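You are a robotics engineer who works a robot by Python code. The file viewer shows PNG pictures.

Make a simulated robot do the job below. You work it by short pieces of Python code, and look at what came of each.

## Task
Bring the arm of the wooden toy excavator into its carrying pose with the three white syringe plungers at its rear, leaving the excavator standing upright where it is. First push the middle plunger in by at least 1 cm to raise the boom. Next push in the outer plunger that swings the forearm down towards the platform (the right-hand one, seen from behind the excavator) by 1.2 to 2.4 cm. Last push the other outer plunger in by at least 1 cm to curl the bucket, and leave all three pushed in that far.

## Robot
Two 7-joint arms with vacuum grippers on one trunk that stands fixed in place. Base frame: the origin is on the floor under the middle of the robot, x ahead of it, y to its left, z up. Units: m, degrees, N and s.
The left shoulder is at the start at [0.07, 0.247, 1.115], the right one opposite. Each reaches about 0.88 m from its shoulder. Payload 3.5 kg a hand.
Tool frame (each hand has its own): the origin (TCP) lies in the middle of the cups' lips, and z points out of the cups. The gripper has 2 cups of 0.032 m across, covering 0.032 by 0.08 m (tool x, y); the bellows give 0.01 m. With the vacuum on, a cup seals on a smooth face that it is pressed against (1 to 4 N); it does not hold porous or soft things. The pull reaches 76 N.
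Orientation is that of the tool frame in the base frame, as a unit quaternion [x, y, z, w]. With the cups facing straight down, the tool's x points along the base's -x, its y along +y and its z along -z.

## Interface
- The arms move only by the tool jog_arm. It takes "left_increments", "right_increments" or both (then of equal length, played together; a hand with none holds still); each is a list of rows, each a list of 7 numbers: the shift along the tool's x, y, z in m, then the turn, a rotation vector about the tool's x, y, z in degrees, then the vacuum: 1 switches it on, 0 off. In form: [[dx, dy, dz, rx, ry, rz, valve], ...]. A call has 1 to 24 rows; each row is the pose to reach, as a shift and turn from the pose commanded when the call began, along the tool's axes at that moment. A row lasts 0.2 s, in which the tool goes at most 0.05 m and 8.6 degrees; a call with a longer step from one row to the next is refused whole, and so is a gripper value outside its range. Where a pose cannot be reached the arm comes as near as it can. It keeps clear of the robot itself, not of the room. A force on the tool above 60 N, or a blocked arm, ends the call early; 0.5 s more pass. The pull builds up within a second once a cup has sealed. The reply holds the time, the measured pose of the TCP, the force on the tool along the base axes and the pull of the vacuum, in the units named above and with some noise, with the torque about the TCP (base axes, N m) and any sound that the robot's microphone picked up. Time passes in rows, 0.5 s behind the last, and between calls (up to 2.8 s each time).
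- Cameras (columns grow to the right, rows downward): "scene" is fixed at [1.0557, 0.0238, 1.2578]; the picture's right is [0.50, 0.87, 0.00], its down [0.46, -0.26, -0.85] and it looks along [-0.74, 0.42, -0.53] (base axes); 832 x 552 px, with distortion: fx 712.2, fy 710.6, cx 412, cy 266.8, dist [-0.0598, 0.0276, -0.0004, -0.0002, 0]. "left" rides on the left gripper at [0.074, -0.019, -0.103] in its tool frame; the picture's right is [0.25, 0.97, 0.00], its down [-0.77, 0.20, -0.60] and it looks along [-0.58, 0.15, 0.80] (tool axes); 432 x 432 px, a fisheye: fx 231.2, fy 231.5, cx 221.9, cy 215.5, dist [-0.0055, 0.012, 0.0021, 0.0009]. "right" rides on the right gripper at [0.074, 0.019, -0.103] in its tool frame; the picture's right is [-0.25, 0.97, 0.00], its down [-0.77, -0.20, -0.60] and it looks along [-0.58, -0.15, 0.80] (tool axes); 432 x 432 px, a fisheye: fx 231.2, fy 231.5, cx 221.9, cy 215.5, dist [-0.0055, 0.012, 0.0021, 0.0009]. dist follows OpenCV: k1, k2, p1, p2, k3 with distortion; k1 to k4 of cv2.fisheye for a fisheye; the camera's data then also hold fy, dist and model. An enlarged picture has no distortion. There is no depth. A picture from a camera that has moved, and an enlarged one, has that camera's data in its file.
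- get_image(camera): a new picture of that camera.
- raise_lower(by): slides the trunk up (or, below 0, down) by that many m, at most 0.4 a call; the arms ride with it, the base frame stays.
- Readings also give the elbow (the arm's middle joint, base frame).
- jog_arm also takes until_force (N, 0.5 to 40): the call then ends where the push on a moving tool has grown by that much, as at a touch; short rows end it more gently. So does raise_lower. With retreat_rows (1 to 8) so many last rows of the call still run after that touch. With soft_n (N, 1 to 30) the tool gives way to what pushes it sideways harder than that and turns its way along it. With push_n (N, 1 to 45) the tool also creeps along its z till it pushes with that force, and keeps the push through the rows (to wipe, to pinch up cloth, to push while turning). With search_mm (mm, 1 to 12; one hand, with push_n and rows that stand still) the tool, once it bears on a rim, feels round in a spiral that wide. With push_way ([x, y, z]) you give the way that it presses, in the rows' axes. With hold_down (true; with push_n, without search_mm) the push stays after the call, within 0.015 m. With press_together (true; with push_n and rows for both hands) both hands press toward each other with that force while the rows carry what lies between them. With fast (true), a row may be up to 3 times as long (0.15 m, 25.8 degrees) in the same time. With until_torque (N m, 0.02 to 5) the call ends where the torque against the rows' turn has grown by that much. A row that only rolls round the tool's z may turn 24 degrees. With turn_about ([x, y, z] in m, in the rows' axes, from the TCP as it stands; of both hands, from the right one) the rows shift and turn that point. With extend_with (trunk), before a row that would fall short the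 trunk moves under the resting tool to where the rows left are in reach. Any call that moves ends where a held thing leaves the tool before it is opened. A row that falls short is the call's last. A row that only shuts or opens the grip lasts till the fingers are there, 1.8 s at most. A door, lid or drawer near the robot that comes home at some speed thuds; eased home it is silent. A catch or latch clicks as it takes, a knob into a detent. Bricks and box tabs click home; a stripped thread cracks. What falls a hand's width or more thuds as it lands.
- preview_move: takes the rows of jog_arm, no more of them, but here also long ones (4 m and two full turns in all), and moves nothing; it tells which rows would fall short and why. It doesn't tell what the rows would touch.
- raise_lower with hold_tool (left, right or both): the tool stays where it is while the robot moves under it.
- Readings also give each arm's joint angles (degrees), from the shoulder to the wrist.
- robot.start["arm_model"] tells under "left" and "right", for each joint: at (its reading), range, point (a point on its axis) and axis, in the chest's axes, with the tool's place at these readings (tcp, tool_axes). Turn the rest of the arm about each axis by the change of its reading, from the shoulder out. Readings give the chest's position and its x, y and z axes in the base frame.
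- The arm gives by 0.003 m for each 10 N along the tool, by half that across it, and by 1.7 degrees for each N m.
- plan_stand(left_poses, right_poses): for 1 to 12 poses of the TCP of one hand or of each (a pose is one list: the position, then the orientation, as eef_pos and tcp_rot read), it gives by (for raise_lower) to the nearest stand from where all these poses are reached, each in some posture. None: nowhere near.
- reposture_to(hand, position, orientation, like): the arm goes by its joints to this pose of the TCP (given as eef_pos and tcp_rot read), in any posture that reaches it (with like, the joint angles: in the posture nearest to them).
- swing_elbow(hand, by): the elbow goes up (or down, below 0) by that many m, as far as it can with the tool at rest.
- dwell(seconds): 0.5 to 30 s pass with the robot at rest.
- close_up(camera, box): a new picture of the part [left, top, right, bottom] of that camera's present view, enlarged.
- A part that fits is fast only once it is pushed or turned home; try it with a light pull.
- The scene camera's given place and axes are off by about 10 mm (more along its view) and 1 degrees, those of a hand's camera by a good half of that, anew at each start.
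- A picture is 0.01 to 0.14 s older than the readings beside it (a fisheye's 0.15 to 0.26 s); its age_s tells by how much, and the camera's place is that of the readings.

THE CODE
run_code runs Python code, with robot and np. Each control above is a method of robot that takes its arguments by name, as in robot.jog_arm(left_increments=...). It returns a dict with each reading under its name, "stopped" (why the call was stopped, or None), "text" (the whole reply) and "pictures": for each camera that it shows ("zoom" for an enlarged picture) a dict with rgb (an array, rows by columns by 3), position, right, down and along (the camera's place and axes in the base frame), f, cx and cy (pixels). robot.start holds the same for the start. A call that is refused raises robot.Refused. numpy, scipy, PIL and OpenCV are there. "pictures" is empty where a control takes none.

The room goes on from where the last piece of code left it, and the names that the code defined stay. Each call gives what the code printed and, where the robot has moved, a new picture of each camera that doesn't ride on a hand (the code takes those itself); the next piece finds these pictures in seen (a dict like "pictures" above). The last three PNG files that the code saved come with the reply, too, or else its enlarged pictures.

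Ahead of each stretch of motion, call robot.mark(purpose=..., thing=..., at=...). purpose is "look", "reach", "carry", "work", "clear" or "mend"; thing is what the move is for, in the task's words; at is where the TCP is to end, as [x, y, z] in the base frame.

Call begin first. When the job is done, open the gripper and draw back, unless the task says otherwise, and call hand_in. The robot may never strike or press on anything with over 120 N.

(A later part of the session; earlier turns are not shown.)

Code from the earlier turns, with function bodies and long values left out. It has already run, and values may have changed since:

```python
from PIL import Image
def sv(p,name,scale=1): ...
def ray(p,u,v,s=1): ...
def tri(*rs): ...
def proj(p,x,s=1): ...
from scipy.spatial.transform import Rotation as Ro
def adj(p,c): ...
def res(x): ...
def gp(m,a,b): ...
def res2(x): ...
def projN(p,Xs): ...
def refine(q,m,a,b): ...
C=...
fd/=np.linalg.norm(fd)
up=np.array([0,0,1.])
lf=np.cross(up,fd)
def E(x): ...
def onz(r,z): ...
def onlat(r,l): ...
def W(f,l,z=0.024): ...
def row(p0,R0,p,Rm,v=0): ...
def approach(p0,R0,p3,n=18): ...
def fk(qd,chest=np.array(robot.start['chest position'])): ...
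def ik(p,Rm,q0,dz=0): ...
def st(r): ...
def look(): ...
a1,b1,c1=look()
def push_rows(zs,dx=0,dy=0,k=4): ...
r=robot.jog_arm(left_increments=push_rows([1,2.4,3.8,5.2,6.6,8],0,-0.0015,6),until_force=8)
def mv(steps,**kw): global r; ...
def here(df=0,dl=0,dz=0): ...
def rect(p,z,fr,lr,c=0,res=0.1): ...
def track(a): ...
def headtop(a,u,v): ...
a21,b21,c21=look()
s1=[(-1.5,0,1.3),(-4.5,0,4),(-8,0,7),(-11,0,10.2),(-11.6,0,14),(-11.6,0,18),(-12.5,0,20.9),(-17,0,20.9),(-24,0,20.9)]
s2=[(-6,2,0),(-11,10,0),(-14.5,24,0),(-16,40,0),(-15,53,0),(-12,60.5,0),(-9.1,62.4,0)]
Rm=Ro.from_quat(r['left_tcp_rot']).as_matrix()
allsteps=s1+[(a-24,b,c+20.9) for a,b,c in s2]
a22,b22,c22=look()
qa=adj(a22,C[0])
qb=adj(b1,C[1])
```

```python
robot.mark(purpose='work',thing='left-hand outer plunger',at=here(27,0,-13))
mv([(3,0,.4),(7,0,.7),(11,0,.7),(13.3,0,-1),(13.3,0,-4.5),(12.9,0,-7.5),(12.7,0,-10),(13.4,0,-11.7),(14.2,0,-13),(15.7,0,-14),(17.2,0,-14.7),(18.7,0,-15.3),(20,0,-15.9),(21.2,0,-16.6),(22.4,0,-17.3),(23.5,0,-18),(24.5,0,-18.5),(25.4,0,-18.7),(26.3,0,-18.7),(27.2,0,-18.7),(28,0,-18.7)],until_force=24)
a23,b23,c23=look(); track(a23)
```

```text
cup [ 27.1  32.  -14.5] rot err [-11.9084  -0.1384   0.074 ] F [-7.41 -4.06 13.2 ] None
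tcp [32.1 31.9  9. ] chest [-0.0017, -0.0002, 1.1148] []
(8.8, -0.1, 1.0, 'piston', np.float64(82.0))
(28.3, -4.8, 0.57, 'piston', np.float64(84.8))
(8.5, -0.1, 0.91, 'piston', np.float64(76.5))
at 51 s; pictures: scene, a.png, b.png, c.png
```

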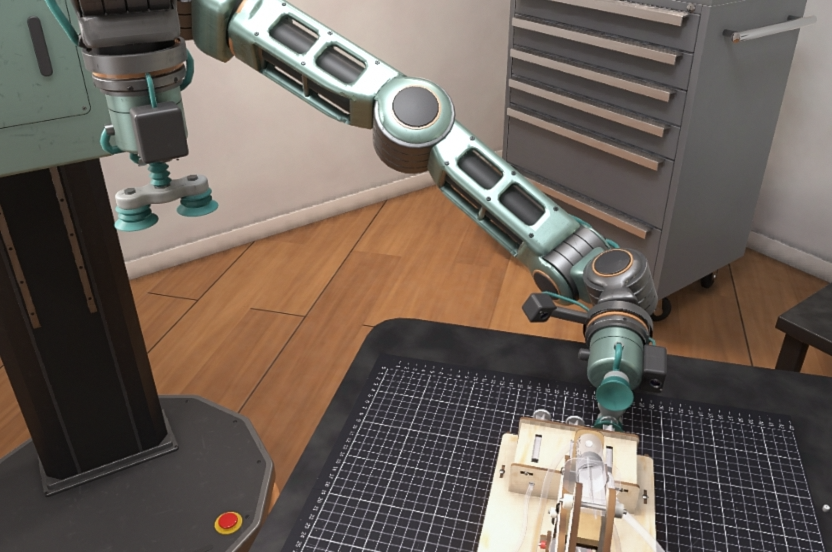

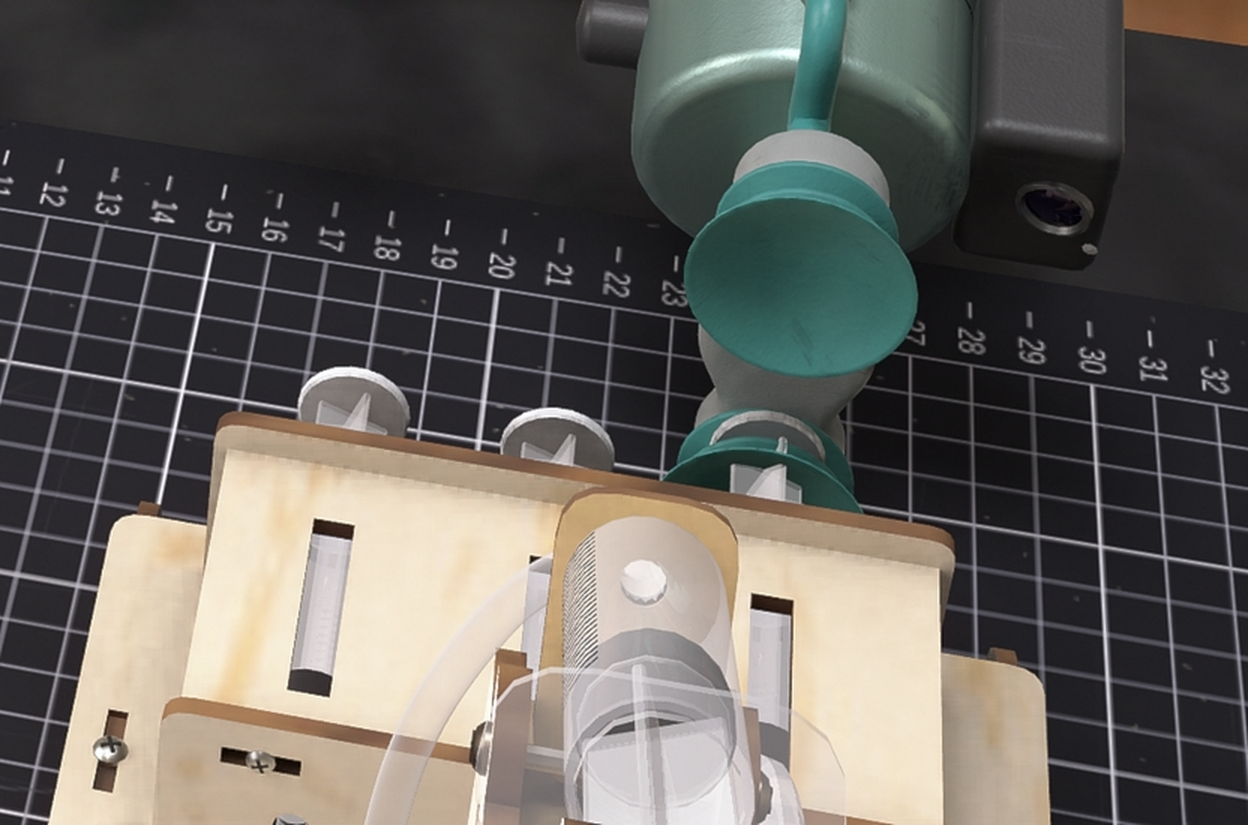

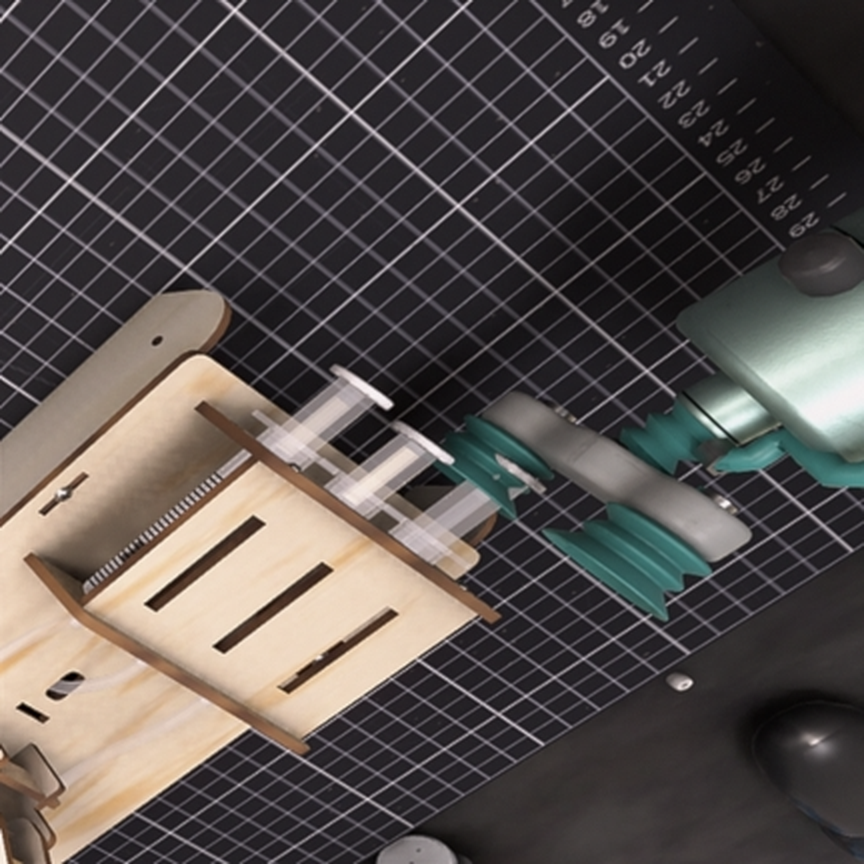

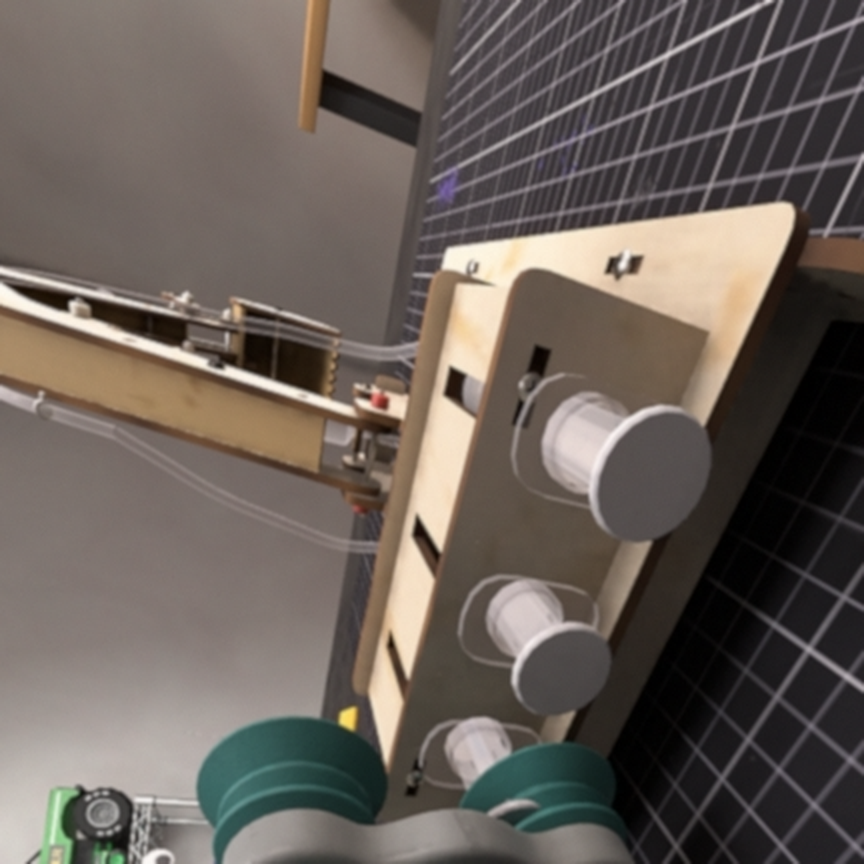

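```python
robot.mark(purpose='work',thing='left-hand outer plunger',at=here(10.8,-.7,-1.5))
mv([(10.8*(i+1)/13,-min(.7,.25*(i+1)),-min(1.8,.6*(i+1))) for i in range(13)],until_force=8)
a24,b24,c24=look(); track(a24)
```

```text
cup [ 38.4  32.7 -13.6] rot err [-11.9229  -0.3195   0.255 ] F [-7.14 -0.67 19.  ] None
tcp [43.3 32.6  9.9] chest [-0.0018, -0.0012, 1.1153] []
(9.1, 0.0, 1.0, 'piston', np.float64(82.1))
(29.1, -4.8, 0.57, 'piston', np.float64(84.0))
(8.9, 0.0, 0.93, 'piston', None)
at 54 s; pictures: scene, a.png, b.png, c.png
```

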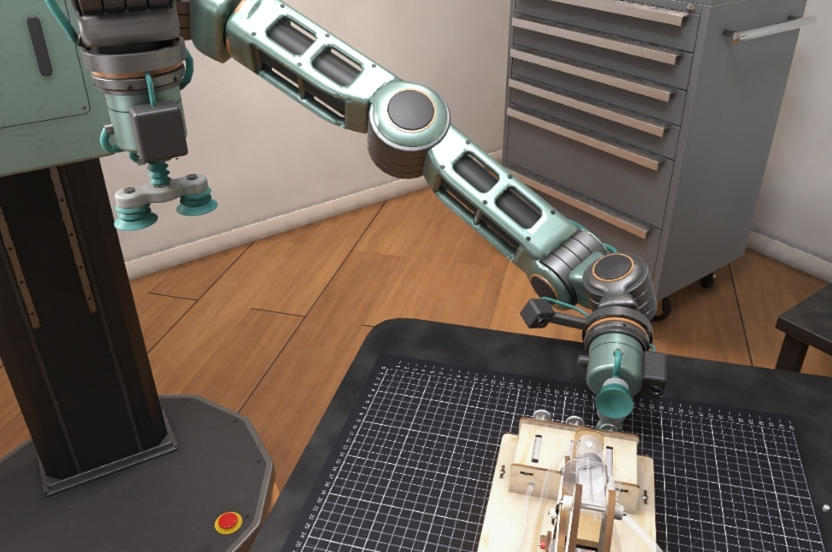

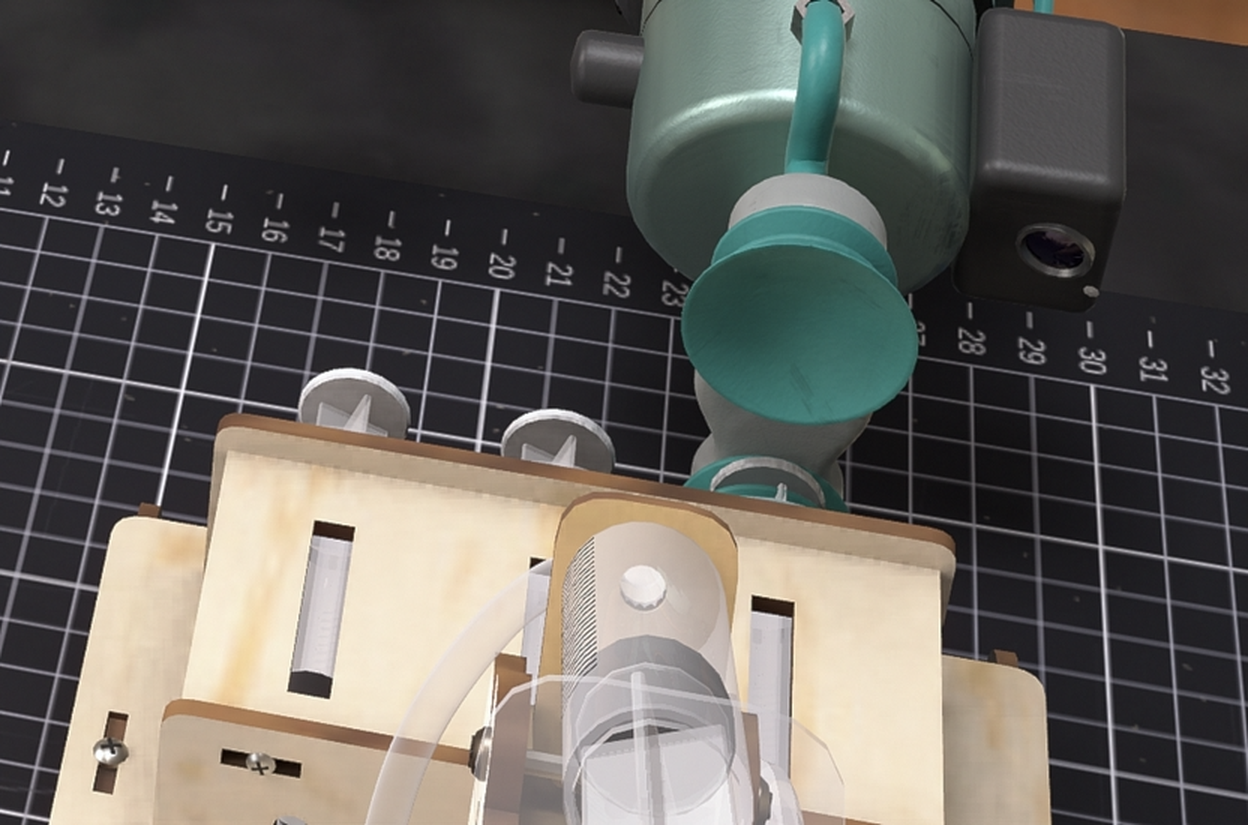

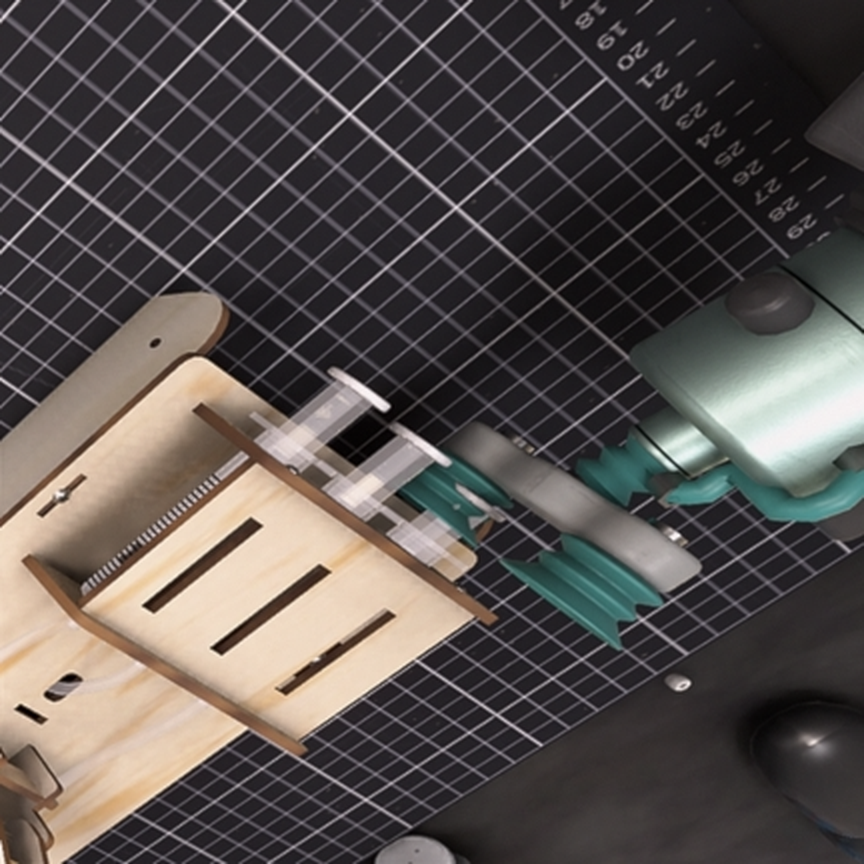

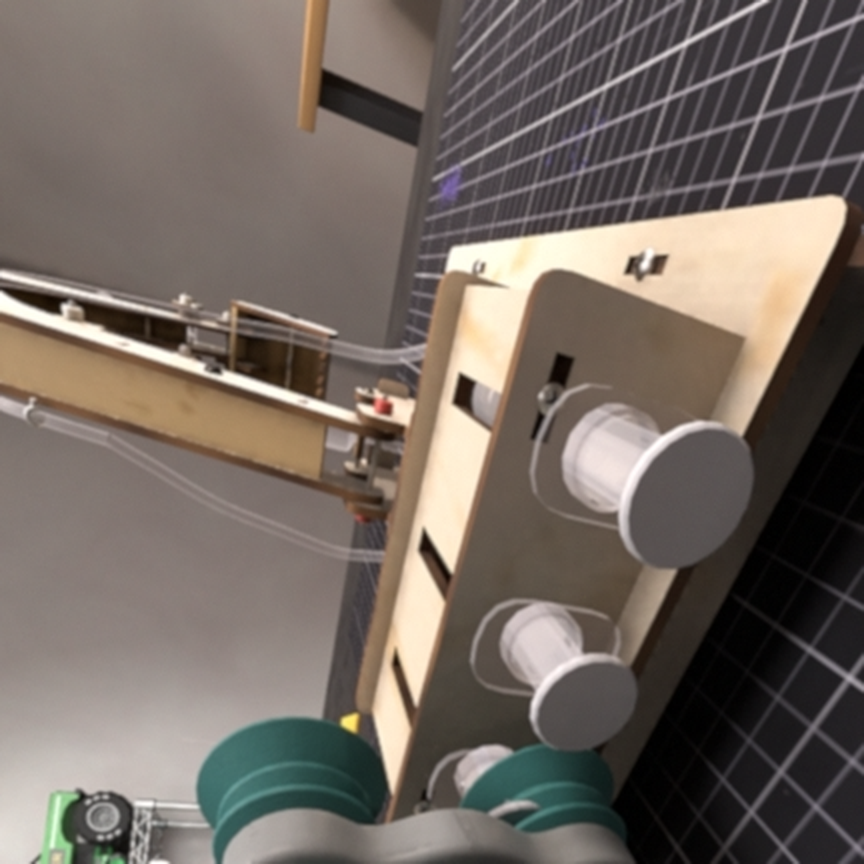

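```python
def strokes(a,toy,uvs):
    for n,u0,u1,t in zip(('right','middle','left'),((378,260),(574,307),(778,363)),uvs,toy): print(n,round(headtop(a,*u1)[0]-headtop(a1,*u0)[0]-t,1))
strokes(a24,(9.1,9.0,8.9),((359,368),(562,409),(773,457)))
Image.fromarray(np.hstack([rect(a,8.5,(-12+t,45+t),(-45,45),res=.15) for a,t in((a1,0),(a24,9.0))]).astype('uint8')).save('cmp.png')
```

```text
right 16.8
middle 14.8
left 12.5
at 54 s; pictures: cmp.png
```

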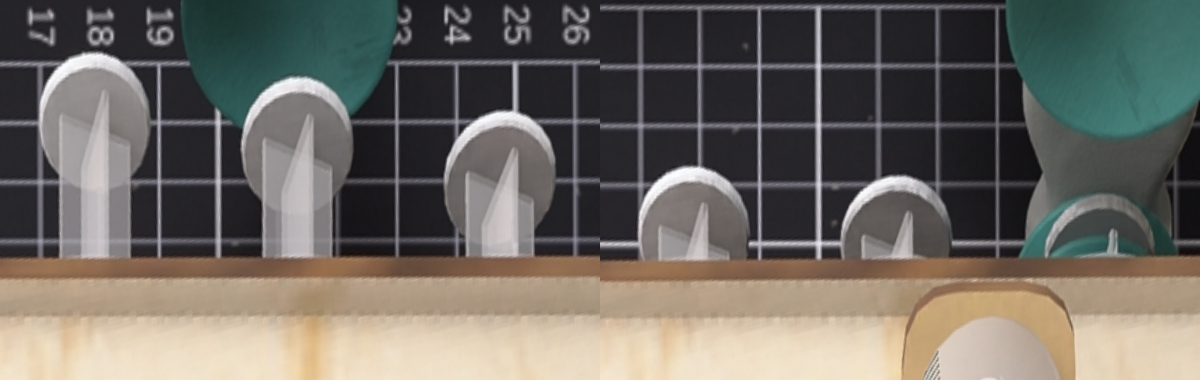

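```python
robot.mark(purpose='clear',thing='left-hand outer plunger',at=here(-135,-40,85))
mv([(-1.7,0,1.3),(-5,0,4),(-8.8,0,7.2),(-12.2,.3,10.5),(-12.8,.5,14.3),(-12.8,.5,18.3),(-13.7,.5,21.3),(-18,.5,21.3),(-26,.5,21.5),(-40,-1,24),(-60,-6,33),(-83,-15,48),(-105,-25,65),(-122,-33,79),(-133,-38,87),(-138,-40,90)])
a25,b25,c25=look(); track(a25)
arm1=robot.close_up(camera='left',box=[80,60,300,280])['pictures']['zoom']; sv(arm1,'c.png',2)
Image.fromarray(np.hstack([rect(a,8.5,(-12+t,45+t),(-45,45),res=.15) for a,t in((a1,0),(a25,9.0))]).astype('uint8')).save('cmp.png')
```

```text
cup [-95.3  -6.   69.7] rot err [-11.9214  -0.0324  -0.182 ] F [ 0.35 -0.07 -0.3 ] None
tcp [-90.4  -5.9  93.2] chest [0.0001, 0.0012, 1.115] []
(9.2, 0.0, 1.0, 'piston', np.float64(82.0))
(8.9, -0.1, 0.57, 'piston', None)
(8.9, 0.0, 0.92, 'piston', None)
at 58 s; pictures: scene, b.png, c.png, cmp.png
```

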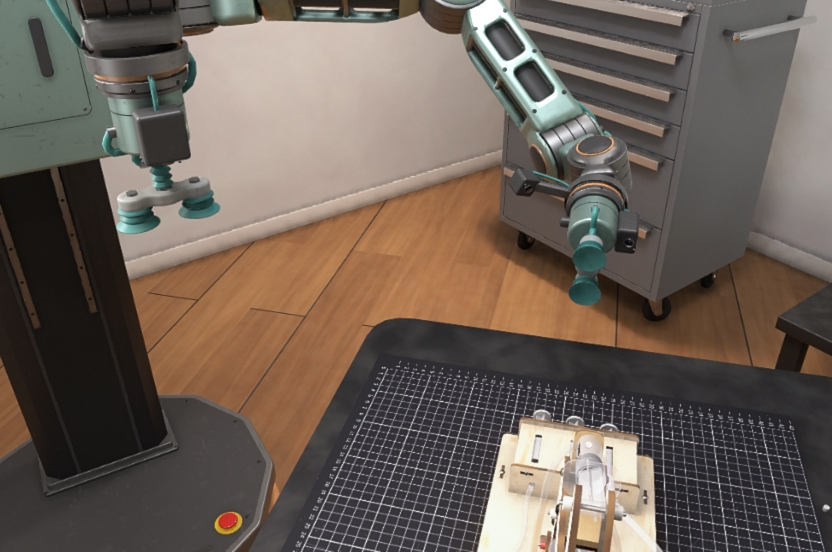

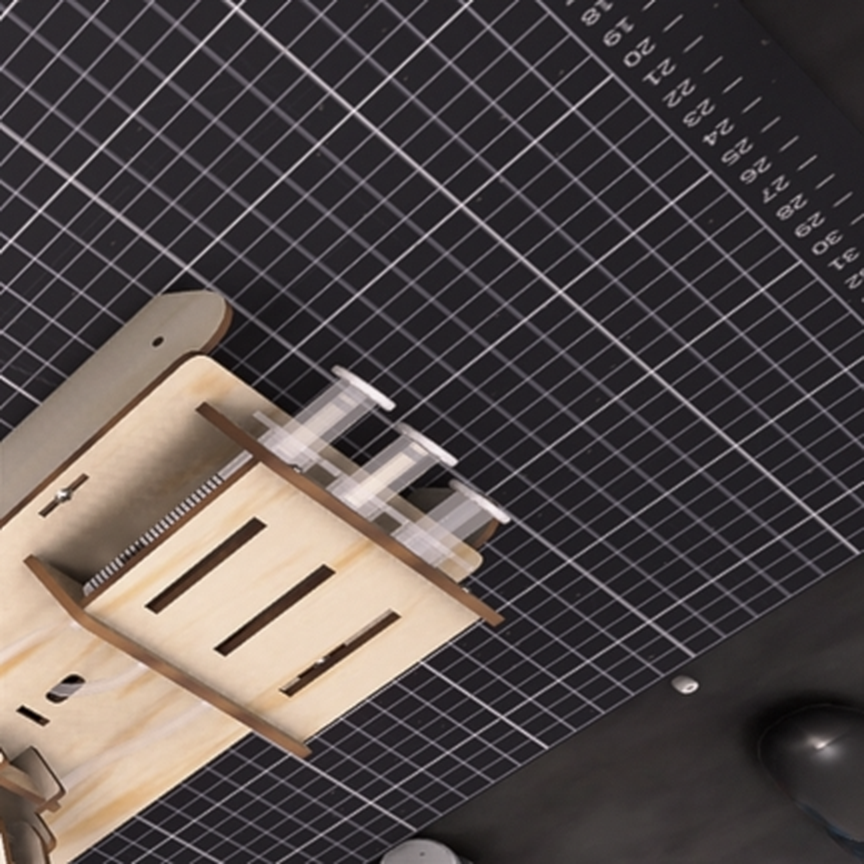

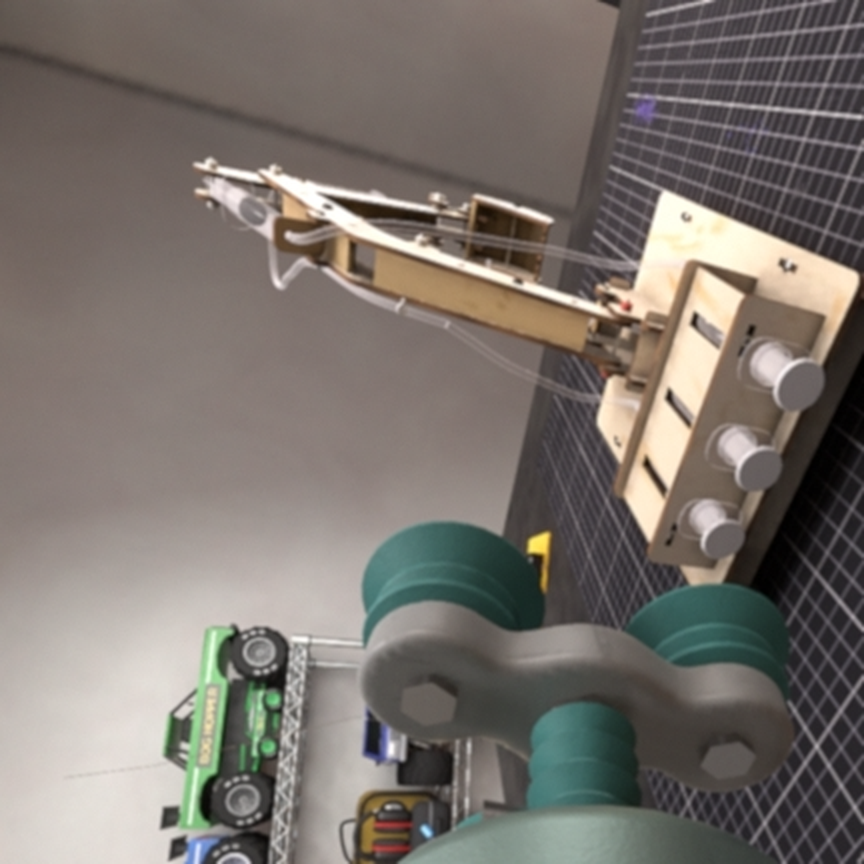

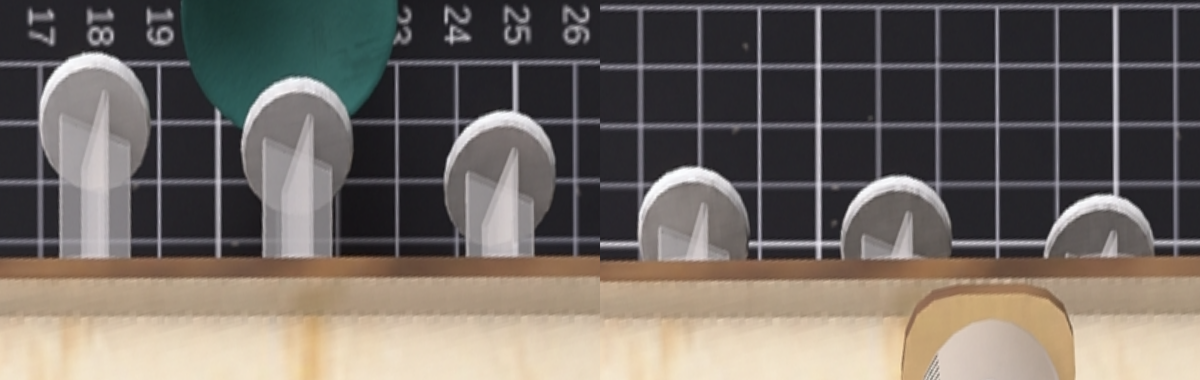

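Request:
hand_in()

```text
Handed in.
```

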